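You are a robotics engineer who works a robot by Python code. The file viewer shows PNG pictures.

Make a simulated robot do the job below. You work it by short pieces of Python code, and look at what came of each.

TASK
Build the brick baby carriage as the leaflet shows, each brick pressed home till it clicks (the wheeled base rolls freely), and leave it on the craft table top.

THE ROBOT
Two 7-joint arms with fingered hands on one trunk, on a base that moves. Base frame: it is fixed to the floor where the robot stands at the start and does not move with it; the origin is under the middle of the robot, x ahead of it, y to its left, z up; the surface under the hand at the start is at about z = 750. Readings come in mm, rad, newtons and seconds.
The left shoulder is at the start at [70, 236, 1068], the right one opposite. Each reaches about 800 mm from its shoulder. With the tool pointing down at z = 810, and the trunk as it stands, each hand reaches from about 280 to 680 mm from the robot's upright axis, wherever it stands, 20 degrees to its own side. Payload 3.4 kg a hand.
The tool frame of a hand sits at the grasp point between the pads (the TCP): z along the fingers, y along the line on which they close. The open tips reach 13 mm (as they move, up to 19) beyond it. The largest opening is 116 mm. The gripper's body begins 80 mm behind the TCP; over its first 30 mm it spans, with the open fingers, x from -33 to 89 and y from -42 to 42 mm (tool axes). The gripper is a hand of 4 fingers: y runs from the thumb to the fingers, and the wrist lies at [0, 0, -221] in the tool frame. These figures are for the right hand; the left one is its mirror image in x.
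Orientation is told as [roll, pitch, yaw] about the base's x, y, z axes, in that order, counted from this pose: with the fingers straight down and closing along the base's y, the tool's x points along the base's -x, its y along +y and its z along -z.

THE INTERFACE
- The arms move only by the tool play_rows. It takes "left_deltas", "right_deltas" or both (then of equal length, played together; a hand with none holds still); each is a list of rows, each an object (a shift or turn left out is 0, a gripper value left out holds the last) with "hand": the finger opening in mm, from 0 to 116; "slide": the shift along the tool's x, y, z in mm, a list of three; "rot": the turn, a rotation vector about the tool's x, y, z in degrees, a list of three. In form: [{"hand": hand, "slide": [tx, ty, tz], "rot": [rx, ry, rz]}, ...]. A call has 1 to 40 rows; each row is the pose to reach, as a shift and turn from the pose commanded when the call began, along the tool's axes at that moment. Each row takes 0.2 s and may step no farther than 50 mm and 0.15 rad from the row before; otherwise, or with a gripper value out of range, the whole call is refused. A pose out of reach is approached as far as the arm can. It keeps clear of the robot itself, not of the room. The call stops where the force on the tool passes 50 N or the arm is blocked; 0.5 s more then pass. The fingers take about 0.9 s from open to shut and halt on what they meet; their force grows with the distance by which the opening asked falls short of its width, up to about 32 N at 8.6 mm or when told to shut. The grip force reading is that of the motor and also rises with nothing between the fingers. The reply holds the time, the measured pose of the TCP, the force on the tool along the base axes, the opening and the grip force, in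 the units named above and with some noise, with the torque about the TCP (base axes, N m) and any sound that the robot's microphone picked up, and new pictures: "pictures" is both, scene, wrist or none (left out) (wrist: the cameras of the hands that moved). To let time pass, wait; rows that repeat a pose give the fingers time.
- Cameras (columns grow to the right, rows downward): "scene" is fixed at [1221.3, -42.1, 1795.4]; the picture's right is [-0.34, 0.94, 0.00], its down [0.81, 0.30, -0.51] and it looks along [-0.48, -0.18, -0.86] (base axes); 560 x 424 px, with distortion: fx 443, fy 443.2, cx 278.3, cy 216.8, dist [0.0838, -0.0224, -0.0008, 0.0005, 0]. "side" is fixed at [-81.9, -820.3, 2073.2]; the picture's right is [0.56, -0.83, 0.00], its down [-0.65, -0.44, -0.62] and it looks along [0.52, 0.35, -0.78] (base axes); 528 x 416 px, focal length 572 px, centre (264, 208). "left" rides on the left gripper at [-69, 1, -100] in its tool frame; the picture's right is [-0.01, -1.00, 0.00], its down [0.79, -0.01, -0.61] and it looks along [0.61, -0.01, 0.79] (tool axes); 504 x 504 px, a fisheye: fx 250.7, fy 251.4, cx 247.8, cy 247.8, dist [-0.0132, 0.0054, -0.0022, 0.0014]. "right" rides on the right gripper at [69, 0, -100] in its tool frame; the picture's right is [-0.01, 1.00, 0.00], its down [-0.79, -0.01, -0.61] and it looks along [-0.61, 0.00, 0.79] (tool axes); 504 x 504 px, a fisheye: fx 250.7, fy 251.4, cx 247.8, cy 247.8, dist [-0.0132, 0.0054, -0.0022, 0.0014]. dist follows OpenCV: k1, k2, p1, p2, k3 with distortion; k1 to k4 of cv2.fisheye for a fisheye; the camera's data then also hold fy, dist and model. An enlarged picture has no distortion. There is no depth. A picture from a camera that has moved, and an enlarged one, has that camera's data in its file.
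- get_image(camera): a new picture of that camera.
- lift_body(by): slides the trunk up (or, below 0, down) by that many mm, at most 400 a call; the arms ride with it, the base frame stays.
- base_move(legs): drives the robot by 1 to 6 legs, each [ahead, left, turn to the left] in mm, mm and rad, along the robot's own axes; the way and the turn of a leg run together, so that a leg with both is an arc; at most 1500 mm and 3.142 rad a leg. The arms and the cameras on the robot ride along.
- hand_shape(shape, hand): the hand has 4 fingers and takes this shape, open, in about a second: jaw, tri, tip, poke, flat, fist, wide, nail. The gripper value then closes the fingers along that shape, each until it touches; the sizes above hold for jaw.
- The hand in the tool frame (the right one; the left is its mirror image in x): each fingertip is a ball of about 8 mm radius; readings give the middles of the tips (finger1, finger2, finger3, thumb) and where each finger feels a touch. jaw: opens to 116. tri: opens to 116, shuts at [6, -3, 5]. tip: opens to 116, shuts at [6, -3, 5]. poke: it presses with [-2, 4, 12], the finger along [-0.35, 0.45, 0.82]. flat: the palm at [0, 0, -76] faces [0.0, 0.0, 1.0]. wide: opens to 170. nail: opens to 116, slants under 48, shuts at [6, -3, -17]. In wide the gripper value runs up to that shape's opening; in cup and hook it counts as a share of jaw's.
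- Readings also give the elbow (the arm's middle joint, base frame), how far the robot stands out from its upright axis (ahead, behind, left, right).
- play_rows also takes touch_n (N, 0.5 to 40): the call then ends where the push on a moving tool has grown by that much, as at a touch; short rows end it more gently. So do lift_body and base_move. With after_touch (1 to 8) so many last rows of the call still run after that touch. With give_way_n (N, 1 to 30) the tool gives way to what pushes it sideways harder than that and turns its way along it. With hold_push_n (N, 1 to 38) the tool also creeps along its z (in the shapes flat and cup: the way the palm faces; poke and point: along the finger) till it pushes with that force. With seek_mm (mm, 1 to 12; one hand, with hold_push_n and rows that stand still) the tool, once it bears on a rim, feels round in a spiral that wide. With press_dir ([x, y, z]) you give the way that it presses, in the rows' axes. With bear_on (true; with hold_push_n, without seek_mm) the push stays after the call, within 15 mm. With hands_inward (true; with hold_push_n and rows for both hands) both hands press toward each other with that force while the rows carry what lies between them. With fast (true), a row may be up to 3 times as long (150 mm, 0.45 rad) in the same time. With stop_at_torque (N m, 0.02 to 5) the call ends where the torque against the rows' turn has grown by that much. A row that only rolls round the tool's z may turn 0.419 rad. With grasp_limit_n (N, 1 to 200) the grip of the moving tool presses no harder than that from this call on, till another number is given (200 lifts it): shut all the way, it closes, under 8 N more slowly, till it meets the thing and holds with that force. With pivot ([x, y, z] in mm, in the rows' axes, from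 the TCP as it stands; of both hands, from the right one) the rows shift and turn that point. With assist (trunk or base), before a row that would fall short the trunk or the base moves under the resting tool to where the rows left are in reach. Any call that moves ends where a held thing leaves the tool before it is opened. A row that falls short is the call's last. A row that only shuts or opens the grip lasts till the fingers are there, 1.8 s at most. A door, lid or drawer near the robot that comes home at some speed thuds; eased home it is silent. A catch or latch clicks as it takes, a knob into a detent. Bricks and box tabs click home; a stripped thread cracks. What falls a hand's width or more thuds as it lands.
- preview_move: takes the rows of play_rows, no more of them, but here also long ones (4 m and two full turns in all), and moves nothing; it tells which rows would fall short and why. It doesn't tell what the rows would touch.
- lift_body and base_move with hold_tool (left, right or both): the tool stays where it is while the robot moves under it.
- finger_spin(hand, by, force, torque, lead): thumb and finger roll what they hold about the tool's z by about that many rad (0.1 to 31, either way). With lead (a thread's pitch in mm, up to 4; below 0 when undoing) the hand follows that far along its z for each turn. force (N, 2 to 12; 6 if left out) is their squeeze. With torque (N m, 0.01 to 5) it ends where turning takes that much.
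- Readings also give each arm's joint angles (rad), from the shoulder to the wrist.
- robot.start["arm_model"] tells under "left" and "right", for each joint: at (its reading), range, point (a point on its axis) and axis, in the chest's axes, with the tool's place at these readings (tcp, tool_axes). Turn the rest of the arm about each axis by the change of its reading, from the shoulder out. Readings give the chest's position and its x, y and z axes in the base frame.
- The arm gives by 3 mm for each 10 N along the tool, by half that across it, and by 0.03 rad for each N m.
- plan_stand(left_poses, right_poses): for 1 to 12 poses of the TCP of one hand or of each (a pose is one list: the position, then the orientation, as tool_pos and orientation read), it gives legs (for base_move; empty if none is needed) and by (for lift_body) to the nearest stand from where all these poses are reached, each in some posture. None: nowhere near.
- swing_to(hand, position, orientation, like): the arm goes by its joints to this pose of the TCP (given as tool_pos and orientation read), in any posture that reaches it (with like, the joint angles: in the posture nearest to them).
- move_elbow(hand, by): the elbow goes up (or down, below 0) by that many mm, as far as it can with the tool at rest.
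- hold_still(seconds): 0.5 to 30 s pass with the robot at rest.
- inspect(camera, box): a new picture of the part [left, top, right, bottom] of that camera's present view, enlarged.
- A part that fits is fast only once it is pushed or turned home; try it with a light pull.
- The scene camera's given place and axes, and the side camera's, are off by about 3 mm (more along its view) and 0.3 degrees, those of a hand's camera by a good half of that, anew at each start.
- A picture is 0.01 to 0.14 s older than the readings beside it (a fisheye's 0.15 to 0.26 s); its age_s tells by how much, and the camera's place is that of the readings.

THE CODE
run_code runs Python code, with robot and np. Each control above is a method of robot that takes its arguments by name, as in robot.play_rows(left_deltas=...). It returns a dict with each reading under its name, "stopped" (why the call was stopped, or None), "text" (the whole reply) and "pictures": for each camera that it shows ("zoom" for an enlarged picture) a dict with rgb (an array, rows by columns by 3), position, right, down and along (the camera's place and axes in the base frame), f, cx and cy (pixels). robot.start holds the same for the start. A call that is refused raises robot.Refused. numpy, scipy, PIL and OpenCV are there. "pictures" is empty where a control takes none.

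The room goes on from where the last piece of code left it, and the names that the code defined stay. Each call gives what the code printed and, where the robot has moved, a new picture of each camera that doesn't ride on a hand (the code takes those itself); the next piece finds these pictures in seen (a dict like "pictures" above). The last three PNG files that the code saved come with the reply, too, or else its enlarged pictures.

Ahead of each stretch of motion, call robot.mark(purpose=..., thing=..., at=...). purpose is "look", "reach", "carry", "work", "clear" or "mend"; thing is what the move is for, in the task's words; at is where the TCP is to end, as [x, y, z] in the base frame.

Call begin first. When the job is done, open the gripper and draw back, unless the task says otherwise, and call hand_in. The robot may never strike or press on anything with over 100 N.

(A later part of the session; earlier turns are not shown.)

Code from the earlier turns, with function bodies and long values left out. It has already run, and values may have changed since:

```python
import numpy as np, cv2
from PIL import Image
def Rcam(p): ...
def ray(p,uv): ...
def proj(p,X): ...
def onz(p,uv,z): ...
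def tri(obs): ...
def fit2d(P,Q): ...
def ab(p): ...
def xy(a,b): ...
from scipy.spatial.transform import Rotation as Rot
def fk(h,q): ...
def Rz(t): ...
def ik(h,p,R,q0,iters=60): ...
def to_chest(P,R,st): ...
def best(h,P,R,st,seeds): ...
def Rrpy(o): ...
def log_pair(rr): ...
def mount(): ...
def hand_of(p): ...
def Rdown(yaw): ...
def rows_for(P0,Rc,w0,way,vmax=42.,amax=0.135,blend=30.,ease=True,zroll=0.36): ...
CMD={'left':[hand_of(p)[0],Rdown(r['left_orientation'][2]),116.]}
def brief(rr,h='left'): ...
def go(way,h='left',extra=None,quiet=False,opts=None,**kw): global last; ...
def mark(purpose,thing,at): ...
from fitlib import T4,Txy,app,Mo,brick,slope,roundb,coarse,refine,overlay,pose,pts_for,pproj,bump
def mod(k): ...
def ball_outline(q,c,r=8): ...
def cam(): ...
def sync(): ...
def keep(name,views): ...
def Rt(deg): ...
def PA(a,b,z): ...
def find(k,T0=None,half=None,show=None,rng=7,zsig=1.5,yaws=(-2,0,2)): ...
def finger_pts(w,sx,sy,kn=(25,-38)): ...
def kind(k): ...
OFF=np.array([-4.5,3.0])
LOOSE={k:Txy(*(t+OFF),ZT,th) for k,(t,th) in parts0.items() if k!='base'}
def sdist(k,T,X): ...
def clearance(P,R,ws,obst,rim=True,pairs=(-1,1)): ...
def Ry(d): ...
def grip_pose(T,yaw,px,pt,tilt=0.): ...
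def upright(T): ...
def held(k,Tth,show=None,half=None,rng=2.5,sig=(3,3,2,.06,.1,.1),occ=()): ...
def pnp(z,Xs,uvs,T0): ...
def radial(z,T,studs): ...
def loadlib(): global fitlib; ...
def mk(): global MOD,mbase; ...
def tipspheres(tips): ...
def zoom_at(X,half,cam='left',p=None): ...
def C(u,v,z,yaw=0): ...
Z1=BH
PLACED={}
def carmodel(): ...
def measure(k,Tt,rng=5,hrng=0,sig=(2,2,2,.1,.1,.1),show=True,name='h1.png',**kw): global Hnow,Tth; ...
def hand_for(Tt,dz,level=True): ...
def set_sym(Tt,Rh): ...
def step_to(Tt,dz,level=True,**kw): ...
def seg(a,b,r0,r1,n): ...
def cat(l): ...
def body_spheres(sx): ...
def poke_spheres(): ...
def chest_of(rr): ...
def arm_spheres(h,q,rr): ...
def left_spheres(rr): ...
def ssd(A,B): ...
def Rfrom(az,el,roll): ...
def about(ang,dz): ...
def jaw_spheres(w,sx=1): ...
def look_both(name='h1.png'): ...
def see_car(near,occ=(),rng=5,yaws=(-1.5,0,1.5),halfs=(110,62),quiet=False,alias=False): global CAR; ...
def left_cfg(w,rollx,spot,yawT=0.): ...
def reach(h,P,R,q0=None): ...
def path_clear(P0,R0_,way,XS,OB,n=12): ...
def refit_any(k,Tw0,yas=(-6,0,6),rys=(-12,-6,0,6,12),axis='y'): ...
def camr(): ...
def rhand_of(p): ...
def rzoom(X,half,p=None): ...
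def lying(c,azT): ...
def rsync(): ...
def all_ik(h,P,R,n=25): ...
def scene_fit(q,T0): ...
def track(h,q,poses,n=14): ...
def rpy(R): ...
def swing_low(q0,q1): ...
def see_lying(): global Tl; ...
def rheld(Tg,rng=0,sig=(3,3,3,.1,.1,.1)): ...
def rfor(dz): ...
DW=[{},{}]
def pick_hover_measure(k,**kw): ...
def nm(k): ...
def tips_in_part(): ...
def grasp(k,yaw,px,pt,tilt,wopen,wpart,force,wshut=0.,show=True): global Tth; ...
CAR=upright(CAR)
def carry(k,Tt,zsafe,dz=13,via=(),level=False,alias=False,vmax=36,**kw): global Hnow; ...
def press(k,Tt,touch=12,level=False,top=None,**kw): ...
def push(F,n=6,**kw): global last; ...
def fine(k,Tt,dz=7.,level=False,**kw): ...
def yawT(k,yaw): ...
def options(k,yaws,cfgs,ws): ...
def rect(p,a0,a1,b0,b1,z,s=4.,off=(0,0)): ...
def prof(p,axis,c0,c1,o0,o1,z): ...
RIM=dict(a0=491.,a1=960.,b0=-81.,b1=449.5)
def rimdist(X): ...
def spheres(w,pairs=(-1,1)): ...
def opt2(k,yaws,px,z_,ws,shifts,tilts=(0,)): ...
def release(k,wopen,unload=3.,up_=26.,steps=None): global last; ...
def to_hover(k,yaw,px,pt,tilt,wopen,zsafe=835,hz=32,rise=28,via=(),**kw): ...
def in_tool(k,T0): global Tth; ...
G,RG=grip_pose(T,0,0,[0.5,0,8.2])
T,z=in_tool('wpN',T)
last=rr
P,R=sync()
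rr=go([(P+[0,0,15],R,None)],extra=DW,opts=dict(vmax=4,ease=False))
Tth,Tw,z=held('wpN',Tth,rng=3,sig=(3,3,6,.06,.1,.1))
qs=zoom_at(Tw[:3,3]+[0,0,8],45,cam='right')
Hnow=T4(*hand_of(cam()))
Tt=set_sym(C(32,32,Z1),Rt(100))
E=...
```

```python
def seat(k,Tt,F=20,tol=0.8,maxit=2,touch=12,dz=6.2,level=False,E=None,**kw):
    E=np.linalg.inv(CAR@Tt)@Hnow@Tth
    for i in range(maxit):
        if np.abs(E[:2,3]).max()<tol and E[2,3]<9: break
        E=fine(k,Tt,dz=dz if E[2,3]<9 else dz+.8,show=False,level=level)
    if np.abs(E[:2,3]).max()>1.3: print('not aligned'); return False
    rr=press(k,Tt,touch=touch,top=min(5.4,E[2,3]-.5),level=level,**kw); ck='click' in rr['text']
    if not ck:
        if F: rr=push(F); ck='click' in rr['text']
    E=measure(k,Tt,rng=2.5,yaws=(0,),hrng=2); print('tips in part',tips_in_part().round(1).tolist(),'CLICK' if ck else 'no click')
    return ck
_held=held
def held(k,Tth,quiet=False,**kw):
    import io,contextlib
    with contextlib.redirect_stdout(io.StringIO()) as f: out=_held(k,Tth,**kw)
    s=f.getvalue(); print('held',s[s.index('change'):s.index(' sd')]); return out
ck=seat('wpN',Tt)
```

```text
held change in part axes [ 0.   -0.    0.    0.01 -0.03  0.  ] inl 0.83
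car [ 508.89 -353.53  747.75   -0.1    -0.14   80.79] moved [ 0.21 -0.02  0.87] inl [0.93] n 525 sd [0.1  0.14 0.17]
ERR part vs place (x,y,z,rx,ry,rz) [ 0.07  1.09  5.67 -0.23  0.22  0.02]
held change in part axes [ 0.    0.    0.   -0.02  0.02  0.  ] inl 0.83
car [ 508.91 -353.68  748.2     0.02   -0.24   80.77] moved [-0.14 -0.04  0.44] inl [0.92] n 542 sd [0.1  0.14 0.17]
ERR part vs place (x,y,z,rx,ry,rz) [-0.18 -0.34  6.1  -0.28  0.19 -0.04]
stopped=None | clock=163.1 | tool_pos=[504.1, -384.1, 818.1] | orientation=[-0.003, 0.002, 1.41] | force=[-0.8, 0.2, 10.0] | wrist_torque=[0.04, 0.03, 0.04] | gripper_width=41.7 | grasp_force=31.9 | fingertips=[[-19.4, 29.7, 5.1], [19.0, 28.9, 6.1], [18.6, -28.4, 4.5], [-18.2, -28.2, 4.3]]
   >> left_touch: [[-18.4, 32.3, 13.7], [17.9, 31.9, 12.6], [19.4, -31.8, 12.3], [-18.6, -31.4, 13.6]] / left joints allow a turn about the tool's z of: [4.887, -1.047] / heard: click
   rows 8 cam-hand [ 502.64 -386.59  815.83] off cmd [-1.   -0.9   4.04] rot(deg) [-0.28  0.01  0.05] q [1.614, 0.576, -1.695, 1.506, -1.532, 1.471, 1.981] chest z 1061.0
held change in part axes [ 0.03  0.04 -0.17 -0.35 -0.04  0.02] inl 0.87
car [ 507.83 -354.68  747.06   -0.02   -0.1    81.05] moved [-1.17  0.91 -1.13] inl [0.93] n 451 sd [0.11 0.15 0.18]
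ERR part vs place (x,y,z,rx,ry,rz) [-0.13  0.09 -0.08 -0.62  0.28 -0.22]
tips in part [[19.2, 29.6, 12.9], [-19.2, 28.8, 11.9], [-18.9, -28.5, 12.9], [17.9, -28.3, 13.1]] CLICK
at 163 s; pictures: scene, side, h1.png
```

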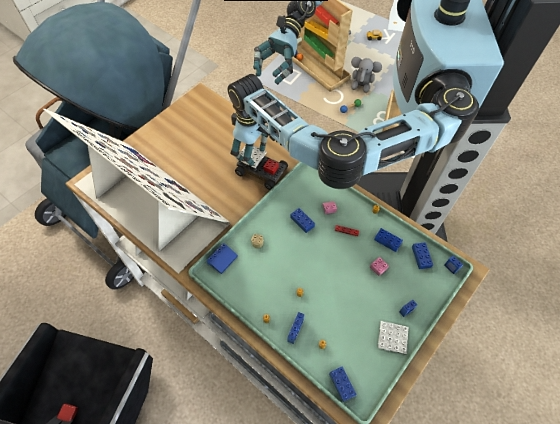

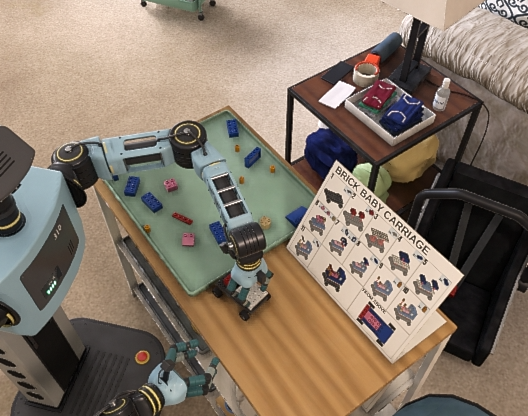

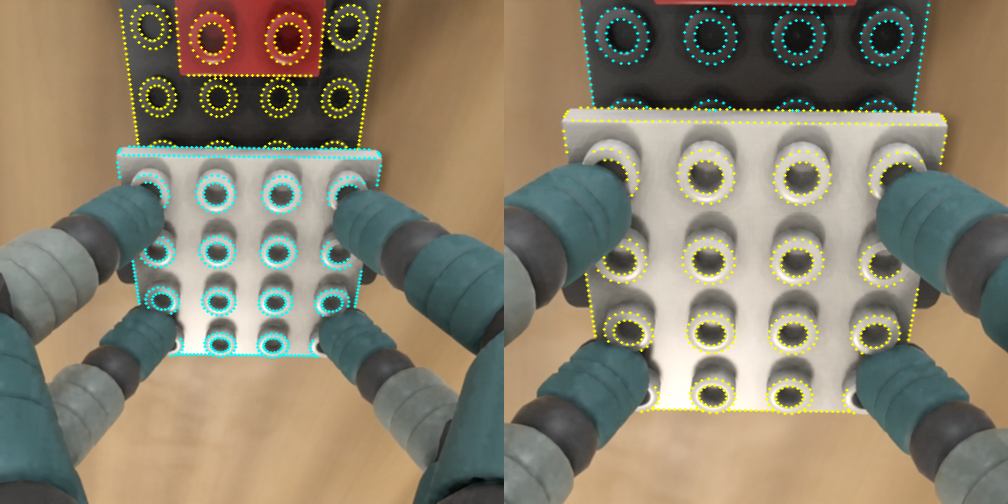

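```python
PLACED['wpN']=C(32,32,Z1); mcar=carmodel(); del LOOSE['wpN']
opt2('wpF',(0,90),0,12.5,(56,42),(-8,-4,0,4,8))
for yaw in (0,180):
    G,RG=grip_pose(LOOSE['wpF'],yaw,0,[-4,0,12.5]); print(yaw,reach('left',G,RG))
```

```text
wpF yaw 0 table 28 t0 s-8: 5.4 rim | t0 s-4: 3.7 rim | t0 s0: 2.0 rim | t0 s4: 0.3 rim | t0 s8: -1.3 rim
wpF yaw 90 table 118 t0 s-8: -0.8 win2A | t0 s-4: -3.0 win2A | t0 s0: -4.5 win2A | t0 s4: -4.0 win2A | t0 s8: -2.0 win2A
0 (array([ 1.59,  2.22, -1.8 ,  1.75, -1.62,  1.36, -0.69]), np.float64(0.015489914095116276))
180 (array([ 1.65,  2.23, -1.82,  1.75, -1.66,  1.4 ,  2.45]), np.float64(0.39384989089747957))
at 163 s; pictures: none, as the robot has not moved
```

```python
def release(k,wopen,extra_up=1.):
    global last
    Fz=max(0,last['left_force'][2]); P,R=sync(); mark('clear',nm(k),P+[0,0,28]); unload=0.28*Fz+extra_up
    dz=lambda h:[float(v) for v in R.T@np.array([0,0,h])]
    rr=robot.play_rows(left_deltas=[dict(slide=dz(unload*.75)),dict(slide=dz(unload),hand=float(wopen))]+[dict(slide=dz(unload))]*2); last=rr
    CMD['left']=[P+[0,0,extra_up],R,float(wopen)]
    print('released',rr['left_force'],rr['left_gripper_width'],rr.get('left_touch'),[l for l in rr['text'].split('\n') if 'heard' in l or 'stopped' in l])
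release('wpN',72)
rr=to_hover('wpF',0,0,[-4,0,12.5],0,58.,zsafe=840,hz=26,via=[(PA(690,200,855),Rt(50),64.)])
T,z=in_tool('wpF',LOOSE['wpF'])
im=rect(cam(),700,840,340,480,762.5,3.6); im[::4,int((RIM['b1']+ab(OFF)[1]-340)*3.6)]=(255,255,0)
Image.fromarray(np.hstack([overlay(z,[(mod('wp'),T)],s=1),im[:504,:504]])).save('h1.png')
opt2('wpF',(0,),0,12.5,(56,),(-6,-4,-2))
```

```text
released [-0.6, -0.1, -0.4] 72.8 None []
stopped=None | clock=168.8 | tool_pos=[851.6, 113.0, 796.2] | orientation=[0.002, 0.005, 0.129] | force=[-0.8, 0.2, 0.3] | wrist_torque=[-0.01, -0.04, 0.01] | gripper_width=58.5 | grasp_force=0.2 | fingertips=[[-19.1, 37.0, 4.8], [19.8, 37.3, 5.0], [19.5, -37.2, 4.9], [-18.1, -37.4, 4.6]]
   >> left_mean force: [0.53, -0.5, -0.54] / right_mean force: [-0.57, 0.43, 0.22] / left joints allow a turn about the tool's z of: [2.269, -3.665]
   rows 19 cam-hand [848.77 113.56 794.06] off cmd [-0.08  2.78 -2.44] rot(deg) [ 0.02  0.22 -0.04] q [1.712, 2.253, -1.744, 1.747, -1.667, 1.527, -0.723] chest z 1060.8
wpF [852.72 108.66 751.78  -0.07  -0.13   7.32] inl 0.95 sd [0.06 0.03 0.11] shift [-0.1  -2.64 -1.22]
tips in part [[15.8, 42.3, 37.5], [-23.1, 42.6, 37.5], [-22.7, -31.9, 37.4], [14.9, -32.1, 37.5]]
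wpF yaw 0 table 28 t0 s-6: 6.3 rim | t0 s-4: 5.4 rim | t0 s-2: 4.6 rim
at 169 s; pictures: scene, side, h1.png
```

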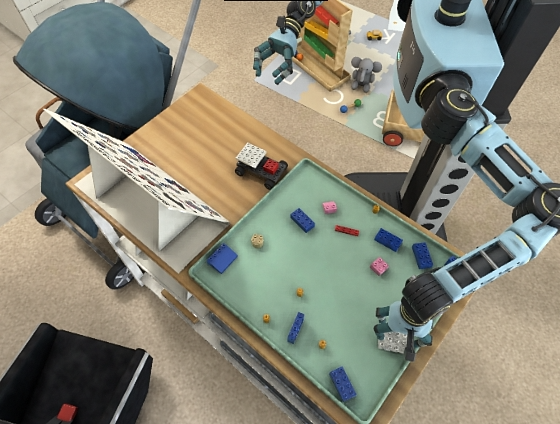

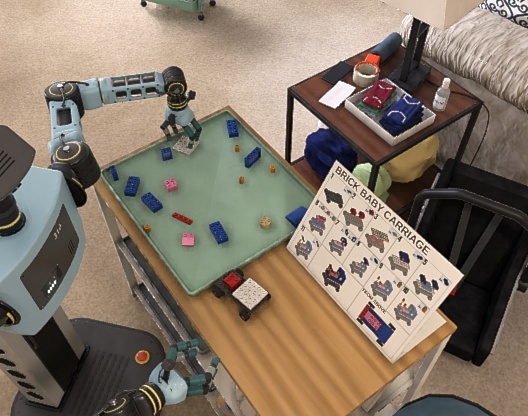

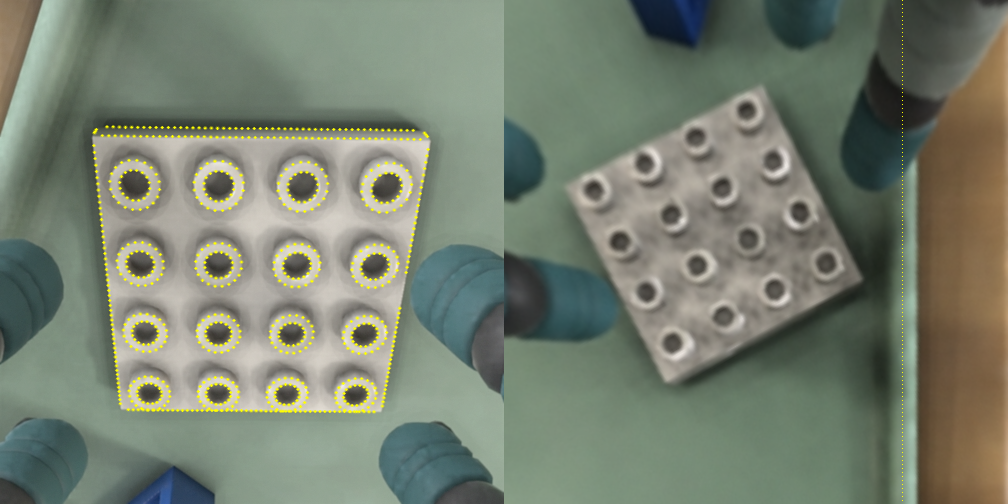

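```python
G,RG=grip_pose(T,0,0,[-3.5,0,8.5]); mark('reach',nm('wpF'),G)
rr=go([(G+[0,0,12],RG,None),(G,RG,None)],extra=[{},dict(hand=30.),dict(hand=30.),dict(hand=30.)],opts=dict(vmax=5,blend=3),grasp_limit_n=200)
Tth,Tw,z=held('wpF',np.linalg.inv(T4(G+[0,0,4],RG))@T,rng=3,sig=(3,3,6,.06,.1,.1)); print('tips in part',tips_in_part().round(1).tolist())
tc=last.get('left_touch')
if tc and all(t is not None for t in tc): print('touch in part',app(np.linalg.inv(Tth),np.array(tc)).round(1).tolist())
Image.fromarray(zoom_at(Tw[:3,3]+[0,0,8],105)['rgb']).save('h1.png')
```

```text
stopped=None | clock=171.3 | tool_pos=[851.6, 108.8, 770.4] | orientation=[0.003, 0.003, 0.131] | force=[-1.0, 2.0, 6.6] | wrist_torque=[0.07, -0.01, 0.01] | gripper_width=55.6 | grasp_force=4.4 | fingertips=[[-19.1, 36.7, 4.3], [19.1, 36.8, 3.8], [18.8, -35.5, 4.2], [-17.8, -35.7, 3.6]]
   >> left_mean force: [-0.15, 1.34, 6.05] / left_touch: [[-19.0, 33.4, 8.3], [19.4, 33.1, 7.4], [19.4, -30.8, 8.2], [-18.1, -31.3, 8.2]] / right_mean force: [-0.03, 0.14, -0.1] / left joints allow a turn about the tool's z of: [2.269, -3.665]
   rows 11 cam-hand [849.39 107.56 768.19] off cmd [ 0.14 -0.64  2.9 ] rot(deg) [0.17 0.1  0.1 ] q [1.707, 2.225, -1.824, 1.726, -1.677, 1.443, -0.707] chest z 1060.4
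held change in part axes [ 0.13  0.14  1.75 -0.37  0.08  0.01] inl 0.94
tips in part [[15.5, 36.5, 11.7], [-22.7, 36.6, 12.2], [-22.5, -35.7, 11.3], [14.1, -35.9, 11.9]]
touch in part [[15.4, 33.2, 7.7], [-23.0, 32.9, 8.5], [-23.1, -31.0, 7.3], [14.4, -31.5, 7.4]]
at 171 s; pictures: scene, side, h1.png
```

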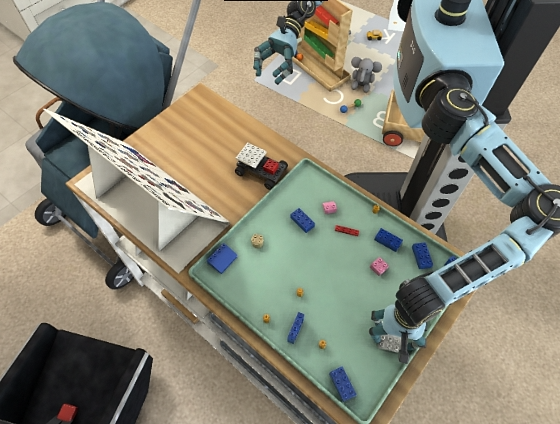

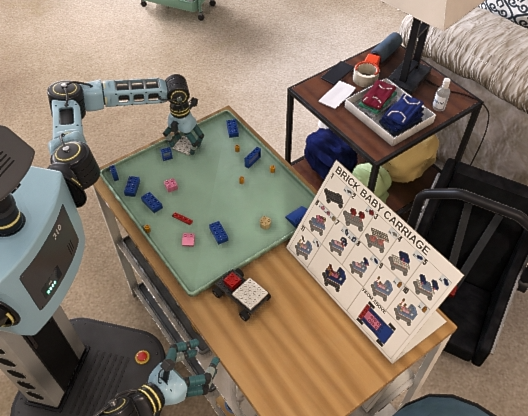

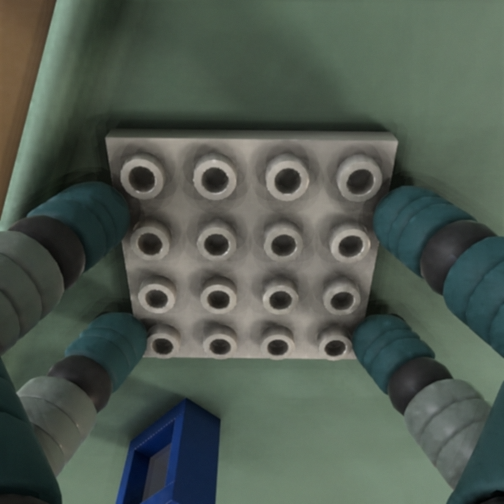

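```python
rr=robot.play_rows(left_deltas=[dict(hand=0.),{},{}]); last=rr; brief(rr); CMD['left'][2]=0.
def touch_in_part():
    tc=last.get('left_touch') or []
    return [None if t is None else app(np.linalg.inv(Tth),t).round(1).tolist() for t in tc]
Tth,Tw,z=held('wpF',Tth,rng=3,sig=(3,3,6,.06,.1,.1)); print('tips in part',tips_in_part().round(1).tolist(),'touch',touch_in_part())
Image.fromarray(zoom_at(Tw[:3,3]+[0,0,8],105)['rgb']).save('h1.png')
```

```text
stopped=None | clock=172.1 | tool_pos=[851.6, 108.9, 770.4] | orientation=[0.001, 0.003, 0.131] | force=[-0.3, 1.4, 7.2] | wrist_torque=[0.09, 0.05, 0.03] | gripper_width=55.5 | grasp_force=4.9 | fingertips=[[-19.1, 36.7, 4.3], [19.1, 36.8, 3.8], [18.8, -35.5, 4.2], [-17.8, -35.7, 3.6]]
   >> left_mean force: [-0.25, 1.83, 7.29] / left_touch: [[-18.5, 32.7, 9.2], [19.3, 32.5, 8.0], [18.8, -30.9, 7.6], [-17.8, -30.7, 7.6]] / right_mean force: [0.05, -0.18, -0.22] / left joints allow a turn about the tool's z of: [2.269, -3.665]
held change in part axes [-0.01 -0.03 -0.06  0.02  0.01 -0.01] inl 0.94
tips in part [[15.5, 36.5, 11.8], [-22.7, 36.6, 12.2], [-22.5, -35.7, 11.4], [14.1, -35.9, 12.0]] touch [[14.9, 32.5, 6.8], [-22.9, 32.3, 8.0], [-22.4, -31.1, 8.0], [14.2, -30.9, 8.0]]
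at 172 s; pictures: scene, side, h1.png
```

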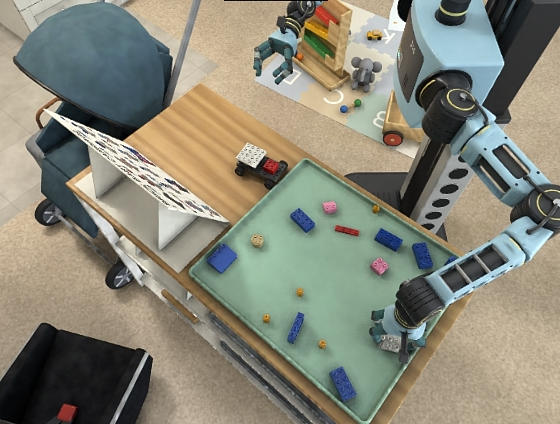

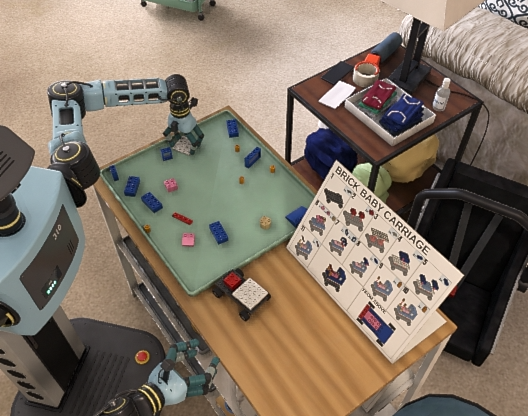

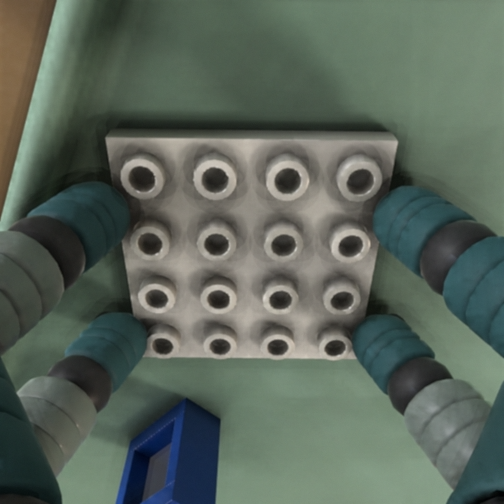

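```python
mark('mend',nm('wpF'),hand_of(cam())[0]-RG[:,1]*10)
rows=[dict(slide=[0,-y_,0]) for y_ in (3.5,7,10.5)]+[dict(slide=[0,-10.5,-2.],hand=70.),dict(slide=[0,-10.5,-1.]),dict(slide=[0,-10.5,0.3]),dict(slide=[0,-10.5,0.3]),dict(slide=[0,-10.5,0.3])]
rr=robot.play_rows(left_deltas=rows); last=rr; brief(rr); CMD['left'][2]=70.
T,z=in_tool('wpF',bump(LOOSE['wpF'],np.r_[-RG[:,1]*10,0,0,0]))
tp=tips_in_part()
if abs(tp[:,1].mean())<2.5 and tp[:,2].mean()<10.6 and last['left_force'][2]>1.5:
    rr=robot.play_rows(left_deltas=[dict(hand=30.),{},{},{}],grasp_limit_n=200); last=rr; brief(rr); CMD['left'][2]=30.
    Tth,Tw,z=held('wpF',Tth@Txy(0,0,-3),rng=3,sig=(3,3,6,.06,.1,.1)); print('tips in part',tips_in_part().round(1).tolist(),'touch',touch_in_part())
Image.fromarray(zoom_at(T[:3,3]+[0,0,8],105)['rgb']).save('h1.png')
```

```text
stopped=None | clock=174.1 | tool_pos=[852.0, 97.1, 767.3] | orientation=[0.0, 0.002, 0.129] | force=[0.0, 0.2, 5.2] | wrist_torque=[0.02, -0.01, 0.0] | gripper_width=67.9 | grasp_force=0.0 | fingertips=[[-19.1, 43.1, 4.3], [18.8, 43.0, 3.9], [18.8, -44.0, 4.4], [-17.7, -42.5, 3.5]]
   >> left_mean force: [0.79, -0.06, 5.31] / right_mean force: [-0.19, -0.02, 0.01] / left joints allow a turn about the tool's z of: [2.269, -3.665]
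wpF [854.3   98.15 754.25  -0.03   0.08   7.17] inl 0.95 sd [0.06 0.03 0.09] shift [ 0.31 -0.59  2.46]
tips in part [[14.4, 42.1, 9.5], [-23.5, 41.8, 9.9], [-23.1, -45.2, 9.1], [13.4, -43.5, 10.0]]
stopped=None | clock=175.6 | tool_pos=[852.5, 98.5, 772.2] | orientation=[-0.006, -0.004, 0.129] | force=[1.7, 0.6, 13.2] | wrist_torque=[-0.07, 0.08, 0.0] | gripper_width=43.1 | grasp_force=8.0 | fingertips=[[-18.7, 29.8, 5.4], [19.7, 30.5, 4.3], [18.2, -29.9, 3.7], [-19.5, -27.3, 4.4]]
   >> left_mean force: [0.12, 0.18, 9.56] / left_touch: [[-18.6, 32.4, 13.4], [19.1, 29.4, 6.2], [19.3, -28.3, 5.4], [-21.2, -30.0, 10.6]] / right_mean force: [-0.16, -0.1, -0.19] / left joints allow a turn about the tool's z of: [2.269, -3.665]
held change in part axes [-0.45 -1.53 -0.33  0.37  0.6   0.18] inl 0.92
tips in part [[14.5, 30.4, 11.6], [-23.9, 31.0, 12.4], [-22.3, -29.4, 13.2], [15.4, -26.7, 12.8]] touch [[14.5, 32.9, 3.6], [-23.3, 29.9, 10.5], [-23.4, -27.8, 11.5], [17.1, -29.5, 6.6]]
at 176 s; pictures: scene, side, h1.png
```

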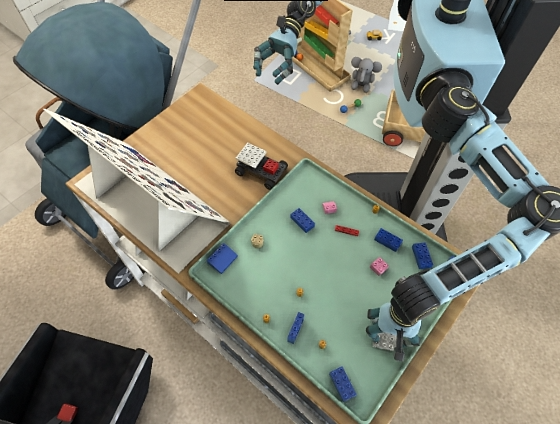

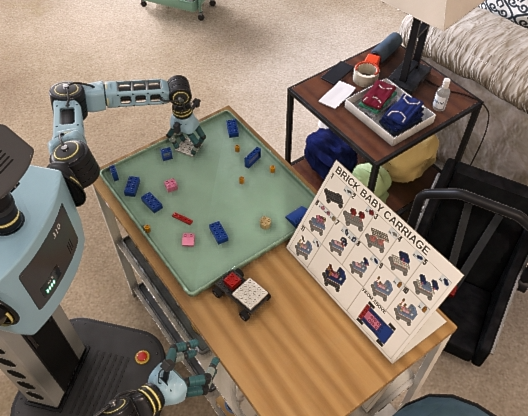

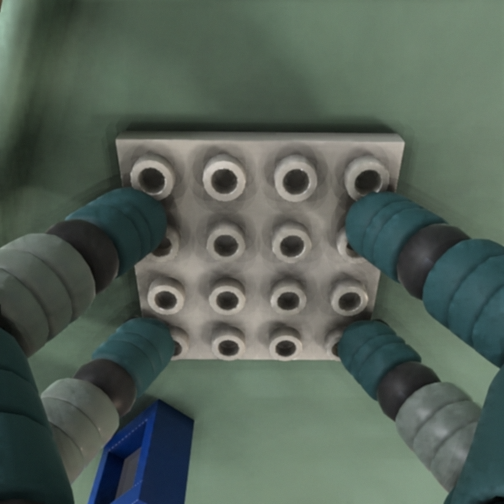

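```python
import inspect as _ins
z=zoom_at(LOOSE['wpF'][:3,3]+[0,0,6],130)
Image.fromarray(np.hstack([z['rgb'],overlay(z,[(mod('wpF'),LOOSE['wpF'])],s=1)])).save('h1.png')
print(CMD['left'],pose(LOOSE['wpF']),pose(Tth))
print(last['text'])
sc=robot.get_image(camera='scene')['pictures']['scene']; Image.fromarray(sc['rgb']).resize((1120,848)).save('s1.png')
```

```text
[array([850.02,  96.51, 767.91]), array([[-0.99, -0.13, -0.  ],
       [-0.13,  0.99,  0.  ],
       [ 0.  ,  0.  , -1.  ]]), 30.0] [854.3   98.15 754.25   0.     0.     7.17] [  -4.04   -0.5    16.98 -179.81   -0.51 -179.93]
clock: 175.6
left_tool_pos: [852.5, 98.5, 772.2]
left_orientation: [-0.006, -0.004, 0.129]
left_force: [1.7, 0.6, 13.2]
left_mean force: [0.12, 0.18, 9.56]
left_wrist_torque: [-0.07, 0.08, 0.0]
left_gripper_width: 43.1
left_grasp_force: 8.0
left_shape: jaw
left_fingertips: [[-18.7, 29.8, 5.4], [19.7, 30.5, 4.3], [18.2, -29.9, 3.7], [-19.5, -27.3, 4.4]]
left_touch: [[-18.6, 32.4, 13.4], [19.1, 29.4, 6.2], [19.3, -28.3, 5.4], [-21.2, -30.0, 10.6]]
left_joint angles: [1.754, 2.213, -1.852, 1.73, -1.7, 1.45, -0.686]
left_elbow: [611.7, 284.0, 1031.2]
right_tool_pos: [271.7, -420.7, 894.8]
right_orientation: [0.001, 1.25, 3.006]
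right_force: [0.3, 0.3, -0.3]
right_mean force: [-0.16, -0.1, -0.19]
right_wrist_torque: [0.01, 0.0, 0.0]
right_gripper_width: 46.2
right_grasp_force: 0.1
right_shape: jaw
right_fingertips: [[18.4, 31.0, 4.8], [-18.1, 31.8, 4.0], [-18.7, -31.7, 4.7], [18.2, -31.2, 5.1]]
right_joint angles: [1.021, 1.283, -1.316, 2.157, -1.037, 0.265, -2.433]
right_elbow: [-208.7, -267.0, 1018.3]
left joints allow a turn about the tool's z of: [2.269, -3.665]
trunk travel left (down, up): [-570.0, 370.0]
robot x, y, heading: [195.8, 57.2, -1.215]
stands out: [519.0, 263.0, 726.0, 559.0]
chest position: [192.7, 55.8, 1064.6]
chest axes: [[0.3482, -0.9374, -0.0004], [0.9374, 0.3482, 0.0009], [-0.0007, -0.0007, 1.0]]
at 176 s; pictures: h1.png, s1.png
```

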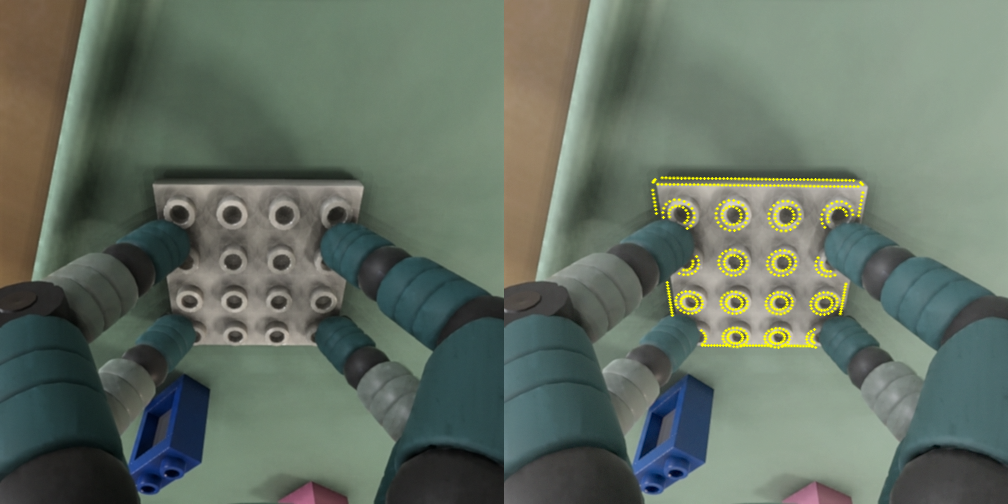

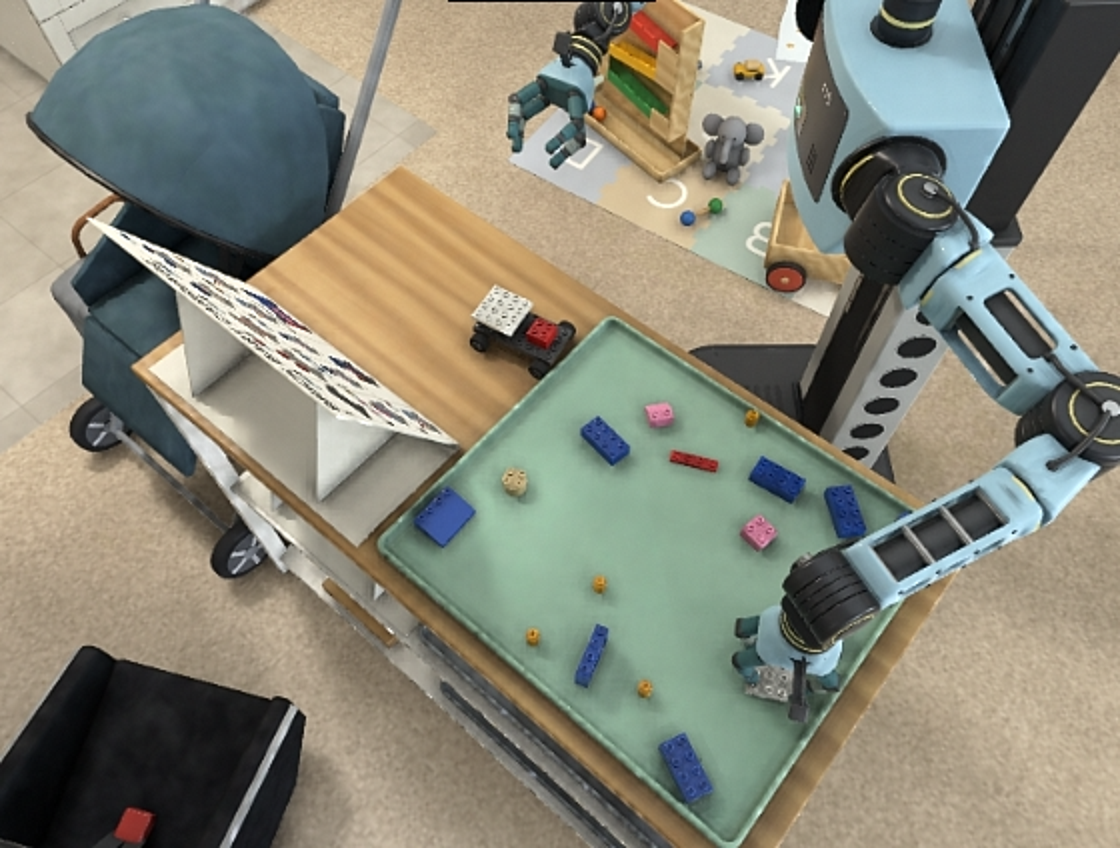

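```python
k='wpF'
T=LOOSE[k]
P,R=sync(); print(P, pose(np.linalg.inv(T)@T4(P,R)))
G,RG=grip_pose(T,0,0,[0,0,9.5],0); print(G, np.degrees(Rot.from_matrix(RG@R.T).as_rotvec()))
print(clearance(G+[0,0,1.5],RG,(70,),[kk for kk in LOOSE if kk!=k]) if False else '')
```

```text
[850.08  96.83 770.27] [  -4.35   -0.78   16.02 -179.68    0.19 -179.73]
[854.3   98.15 768.75] [ 0.29  0.23 -0.27]
at 176 s; pictures: none, as the robot has not moved
```

```python
ob={n:T_ for n,T_ in LOOSE.items() if n!=k}
print(clearance(G,RG,(70,),ob))
mark('mend',nm(k),G)
CMD['left']=[P.copy()-[0,0,2.4],R,43.]
CMD['left'][0]=np.array([850.02,96.51,767.91])
rr=go([(P+[0,0,3],R,60.),(G+[0.3,0,6],RG,70.)],extra=DW,opts=dict(vmax=6,blend=2))
T2,z=in_tool(k,LOOSE[k])
Image.fromarray(overlay(z,[(mod(k),T2)],s=1)).save('h1.png')
```

```text
(np.float64(6.3), 'rim')
stopped=None | clock=177.2 | tool_pos=[857.8, 98.9, 773.6] | orientation=[0.007, 0.001, 0.12] | force=[-0.3, -0.2, 0.2] | wrist_torque=[0.01, -0.03, 0.01] | gripper_width=69.4 | grasp_force=0.0 | fingertips=[[-18.9, 43.5, 5.4], [18.6, 41.6, 4.3], [19.2, -41.4, 4.1], [-18.4, -44.6, 3.7]]
   >> left_mean force: [0.33, 0.17, 0.71] / right_mean force: [0.05, -0.04, -0.06] / left joints allow a turn about the tool's z of: [2.269, -3.665]
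   rows 5 cam-hand [855.69  98.11 772.92] off cmd [ 1.09 -0.04 -1.82] rot(deg) [ 0.35  0.15 -0.32] q [1.747, 2.194, -1.841, 1.705, -1.693, 1.463, -0.703] chest z 1065.2
wpF [857.63 100.57 751.9   -0.03   0.07   6.06] inl 0.19 sd [0.14 0.07 0.24] shift [ 3.33  2.42 -2.35]
tips in part [[16.1, 41.5, 15.9], [-21.4, 39.1, 17.0], [-20.9, -43.9, 16.6], [16.8, -46.6, 17.0]]
at 177 s; pictures: scene, side, h1.png
```

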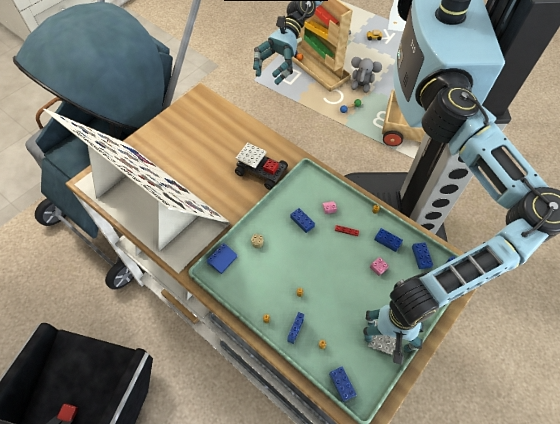

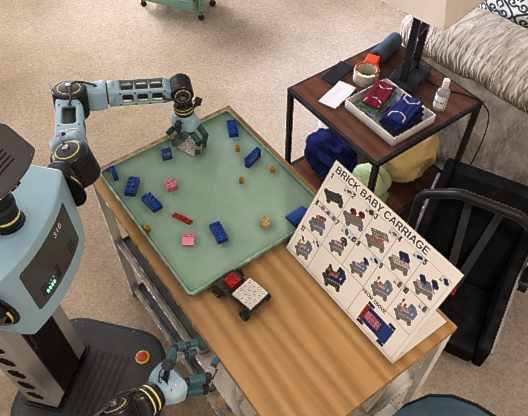

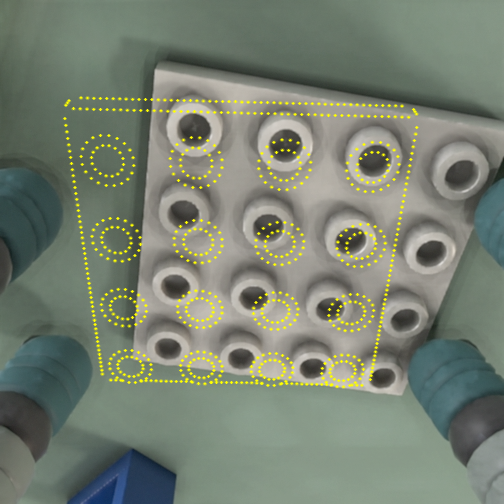

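```python
T0=upright(T@Txy(4,-13,0,np.radians(-8)))
T0[2,3]=753.5
T2,z=find(k,T0=T0,zsig=2,rng=7,yaws=(-16,-12,-8,-4,0,4,8,12,16),half=110)
print(pose(T2))
Image.fromarray(np.hstack([z['rgb'],overlay(z,[(mod(k),T2)],s=1)])).save('h1.png')
print(last['left_touch'] if 'left_touch' in last else None)
```

```text
wpF [862.46  88.75 754.41  -0.09   0.17  -2.16] inl 0.93 sd [0.07 0.04 0.12] shift [2.57 3.   0.91]
[862.46  88.75 754.41  -0.09   0.17  -2.16]
None
at 177 s; pictures: h1.png
```

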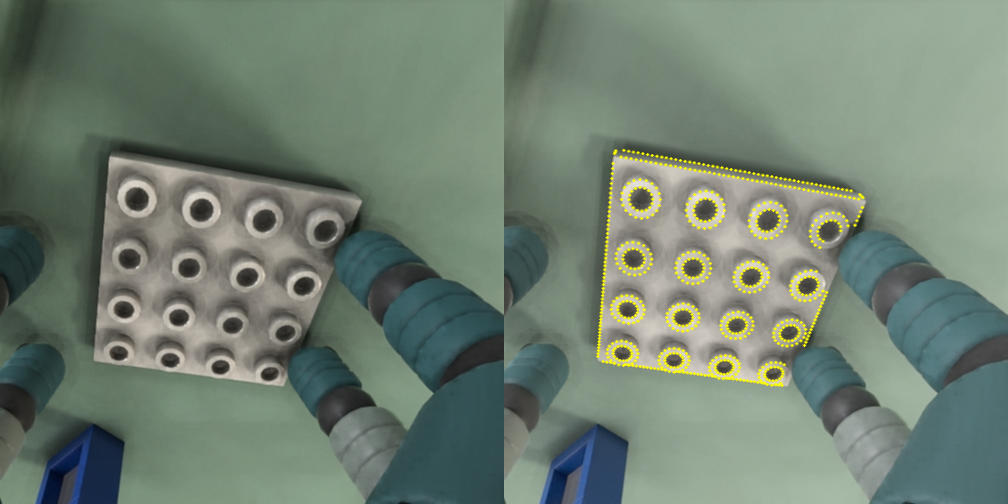

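```python
LOOSE[k]=upright(T2); T=LOOSE[k]; sync()
G,RG=grip_pose(T,0,0,[0.3,0,9.5],0); print(G,clearance(G,RG,(70,),ob))
mark('mend',nm(k),G)
rr=go([(G+[0,0,5],RG,70.),(G+[0,0,0.5],RG,70.)],extra=DW,opts=dict(vmax=6,blend=2))
T2,z=in_tool(k,LOOSE[k])
Image.fromarray(overlay(z,[(mod(k),T2)],s=1)).save('h1.png')
print(pose(Tth), rr.get('left_touch'))
```

```text
[862.76  88.74 768.91] (np.float64(11.6), 'rim')
stopped=None | clock=178.6 | tool_pos=[866.3, 89.9, 770.7] | orientation=[0.002, 0.004, -0.037] | force=[-0.7, 0.1, -0.3] | wrist_torque=[-0.01, -0.02, -0.01] | gripper_width=69.0 | grasp_force=0.0 | fingertips=[[-18.9, 43.5, 5.4], [19.5, 42.9, 3.6], [18.4, -43.4, 4.1], [-18.7, -42.7, 4.0]]
   >> left_mean force: [0.1, 0.15, -0.23] / right_mean force: [0.04, -0.25, 0.02] / left joints allow a turn about the tool's z of: [2.094, -3.84]
   rows 6 cam-hand [861.45  90.59 769.28] off cmd [-1.31  1.86 -0.13] rot(deg) [ 0.21  0.14 -0.04] q [1.737, 2.15, -1.854, 1.667, -1.676, 1.44, -0.855] chest z 1065.2
wpF [862.69  92.86 756.33  -0.01   0.05  -0.25] inl 0.5 sd [0.08 0.04 0.12] shift [0.23 4.11 1.92]
tips in part [[19.1, 40.6, 7.7], [-19.3, 41.3, 9.5], [-21.1, -45.0, 8.7], [16.0, -45.6, 8.8]]
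[ -1.19   2.27  12.96 179.78   0.09 178.05] None
at 179 s; pictures: scene, side, h1.png
```

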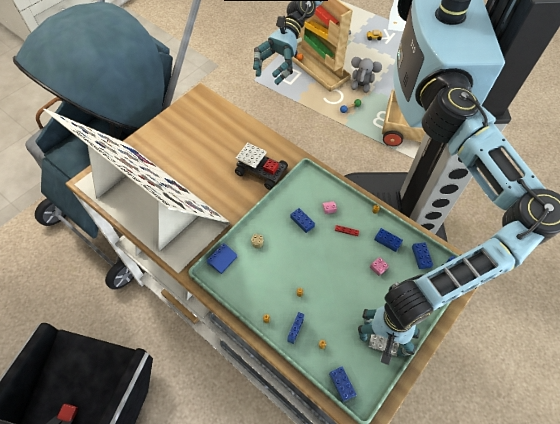

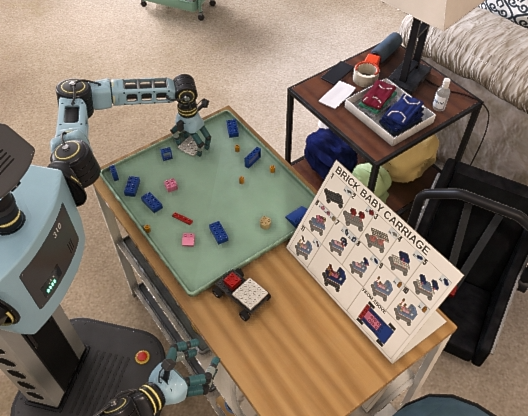

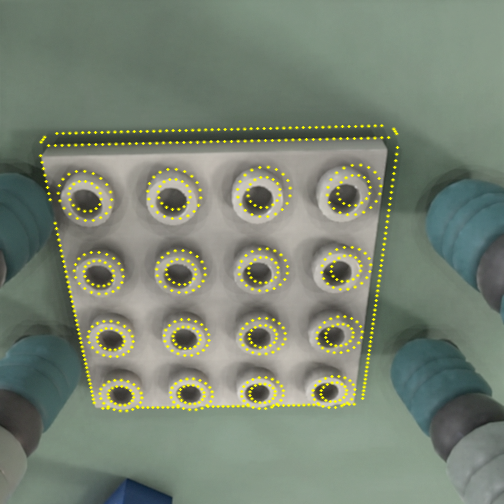

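```python
T0=LOOSE[k].copy(); T0[2,3]=753.8
T2,z=find(k,T0=T0,zsig=2,rng=5,yaws=(-3,-1.5,0,1.5,3),half=110)
LOOSE[k]=upright(T2); P,R=sync(); Tth=np.linalg.inv(T4(P,R))@T2; print(pose(Tth),tips_in_part().round(1).tolist())
Image.fromarray(np.hstack([z['rgb'],overlay(z,[(mod(k),T2)],s=1)])).save('h1.png')
```

```text
wpF [859.51  93.95 752.74   0.01   0.04  -0.34] inl 0.95 sd [0.08 0.03 0.11] shift [-3.18  1.09 -1.06]
[  2.02   3.22  16.56 179.8    0.11 178.14] [[22.2, 39.5, 11.3], [-16.2, 40.2, 13.1], [-17.9, -46.1, 12.3], [19.2, -46.6, 12.4]]
at 179 s; pictures: h1.png
```

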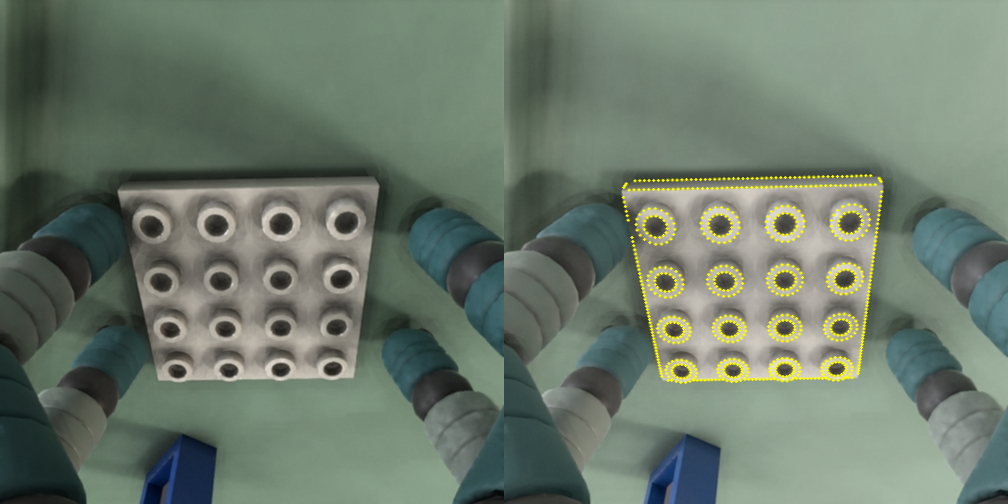

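```python
T=LOOSE[k]
G,RG=grip_pose(T,0,0,[0.0,0,9.3],0); print(G,P)
mark('mend',nm(k),G)
rr=go([(G+[0,0,2],RG,70.),(G+[0,0,-1.0],RG,70.)],extra=DW,opts=dict(vmax=3,blend=1))
T2,z=find(k,T0=LOOSE[k],zsig=2,rng=4,yaws=(-1.5,0,1.5),half=110)
LOOSE[k]=upright(T2); P,R=sync(); Tth=np.linalg.inv(T4(P,R))@T2; print(pose(Tth),tips_in_part().round(1).tolist(), rr.get('left_touch'))
Image.fromarray(overlay(z,[(mod(k),T2)],s=1)).save('h1.png')
```

```text
[859.51  93.95 767.04] [861.45  90.59 769.28]
stopped=None | clock=180.1 | tool_pos=[863.2, 93.6, 769.1] | orientation=[0.002, -0.003, -0.003] | force=[0.1, 0.0, 3.8] | wrist_torque=[0.07, 0.03, -0.05] | gripper_width=68.6 | grasp_force=0.1 | fingertips=[[-18.9, 43.5, 5.4], [19.5, 42.9, 3.6], [18.4, -43.4, 4.1], [-18.7, -42.7, 4.0]]
   >> left_mean force: [0.47, 0.07, 2.62] / right_mean force: [-0.25, -0.22, -0.26] / left joints allow a turn about the tool's z of: [2.094, -3.84]
   rows 6 cam-hand [859.63  92.69 767.13] off cmd [ 0.13 -1.26  1.09] rot(deg) [ 0.16 -0.3   0.09] q [1.73, 2.168, -1.854, 1.686, -1.682, 1.426, -0.819] chest z 1065.3
wpF [860.32  92.95 753.25  -0.04   0.08  -0.36] inl 0.93 sd [0.08 0.03 0.11] shift [ 0.81 -1.    0.51]
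[  -0.61    0.23   13.88  179.8    -0.38 -179.89] [[18.1, 43.3, 8.8], [-20.3, 42.6, 10.3], [-19.0, -43.7, 9.5], [18.1, -42.9, 9.9]] None
at 180 s; pictures: scene, side, h1.png
```

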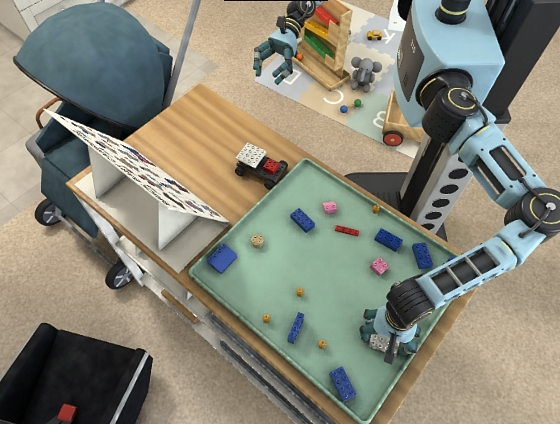

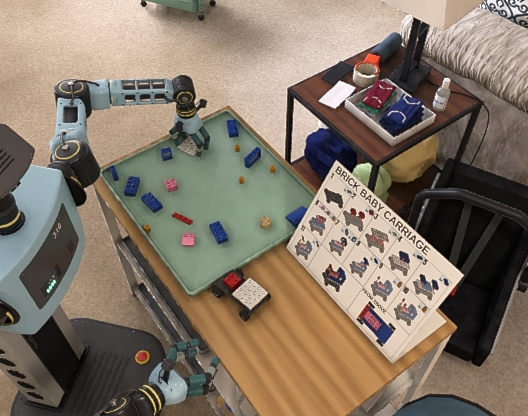

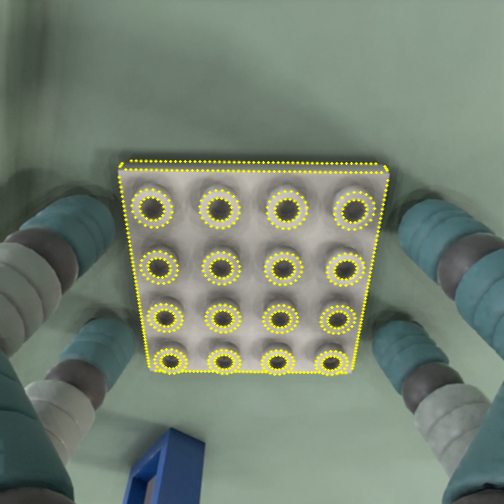

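```python
mark('mend',nm(k),G)
rr=robot.play_rows(left_deltas=[dict(hand=30.),{},{},{}],grasp_limit_n=200); last=rr; CMD['left'][2]=30.; brief(rr)
Tth,Tw,z=held(k,Tth,rng=3); print(pose(Tth),tips_in_part().round(1).tolist(),touch_in_part())
Image.fromarray(overlay(z,[(mod(k),Tw)],s=1)).save('h1.png')
```

```text
stopped=None | clock=181.2 | tool_pos=[862.1, 93.5, 770.2] | orientation=[-0.001, -0.008, -0.003] | force=[0.2, 1.1, 6.7] | wrist_torque=[-0.02, 0.02, -0.01] | gripper_width=52.1 | grasp_force=5.8 | fingertips=[[-19.1, 35.1, 5.7], [19.4, 35.1, 5.3], [19.0, -33.9, 3.6], [-19.4, -34.0, 4.3]]
   >> left_mean force: [0.1, -0.14, 4.95] / left_touch: [[-18.4, 31.9, 8.9], [18.9, 31.8, 7.4], [18.6, -30.6, 7.9], [-19.3, -31.3, 7.7]] / right_mean force: [0.19, -0.04, -0.09] / left joints allow a turn about the tool's z of: [2.094, -3.84]
held change in part axes [ 0.3  -0.39 -1.32  0.05  0.16  0.78] inl 0.94
[ -0.91  -0.17  15.2  179.86  -0.55 179.33] [[18.5, 35.0, 9.8], [-20.0, 35.5, 9.8], [-20.4, -33.5, 11.3], [18.0, -34.1, 11.0]] [[17.8, 31.9, 6.6], [-19.5, 32.2, 7.7], [-19.9, -30.2, 7.0], [18.0, -31.4, 7.6]]
at 181 s; pictures: scene, side, h1.png
```

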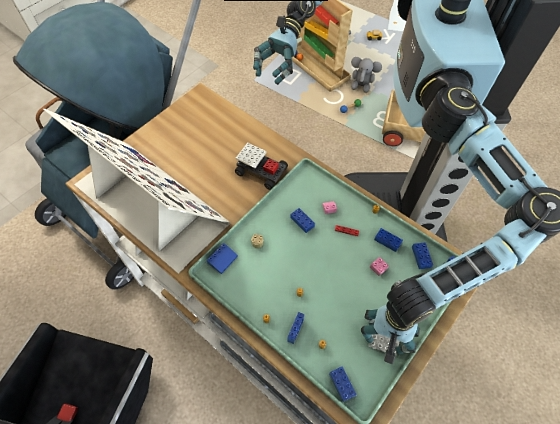

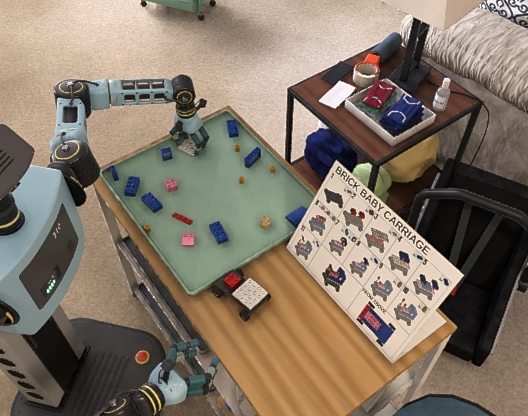

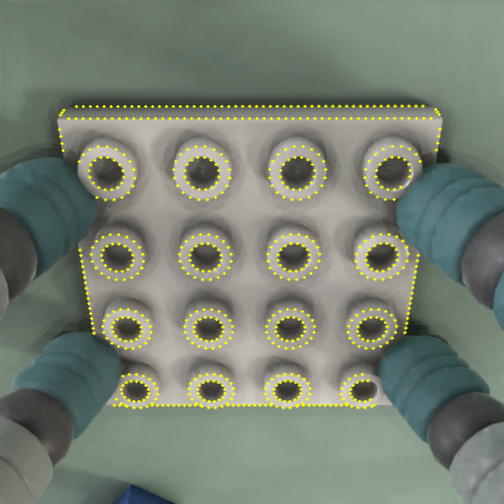

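```python
rr=robot.play_rows(left_deltas=[dict(slide=[0,0,1.],hand=25.)]+[dict(slide=[0,0,1.])]*4,grasp_limit_n=200); last=rr; CMD['left'][2]=25.; CMD['left'][0]=CMD['left'][0]+[0,0,-1.]; brief(rr)
Tth,Tw,z=held(k,Tth,rng=3); print(pose(Tth),tips_in_part().round(1).tolist(),touch_in_part())
Image.fromarray(overlay(z,[(mod(k),Tw)],s=1)).save('h1.png')
```

```text
stopped=None | clock=182.4 | tool_pos=[862.1, 93.6, 770.1] | orientation=[-0.001, -0.008, -0.003] | force=[0.6, -0.1, 7.5] | wrist_torque=[-0.03, 0.02, 0.0] | gripper_width=52.1 | grasp_force=5.4 | fingertips=[[-19.1, 35.1, 5.7], [19.4, 35.1, 5.3], [19.6, -35.2, 4.2], [-19.4, -34.0, 4.3]]
   >> left_mean force: [0.58, -0.15, 7.75] / left_touch: [[-18.3, 31.9, 7.1], [20.3, 32.1, 7.0], [19.6, -31.6, 7.8], [-19.5, -30.8, 8.3]] / right_mean force: [-0.01, 0.22, -0.14] / left joints allow a turn about the tool's z of: [2.094, -3.84]
held change in part axes [ 0.08 -0.04  0.12  0.07 -0.05 -0.01] inl 0.94
[ -0.99  -0.22  15.09 179.92  -0.49 179.34] [[18.4, 35.1, 9.6], [-20.1, 35.5, 9.7], [-21.1, -34.8, 10.7], [17.9, -34.0, 10.9]] [[17.6, 31.9, 8.2], [-21.0, 32.5, 8.0], [-21.0, -31.2, 7.1], [18.1, -30.8, 6.9]]
at 182 s; pictures: scene, side, h1.png
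```

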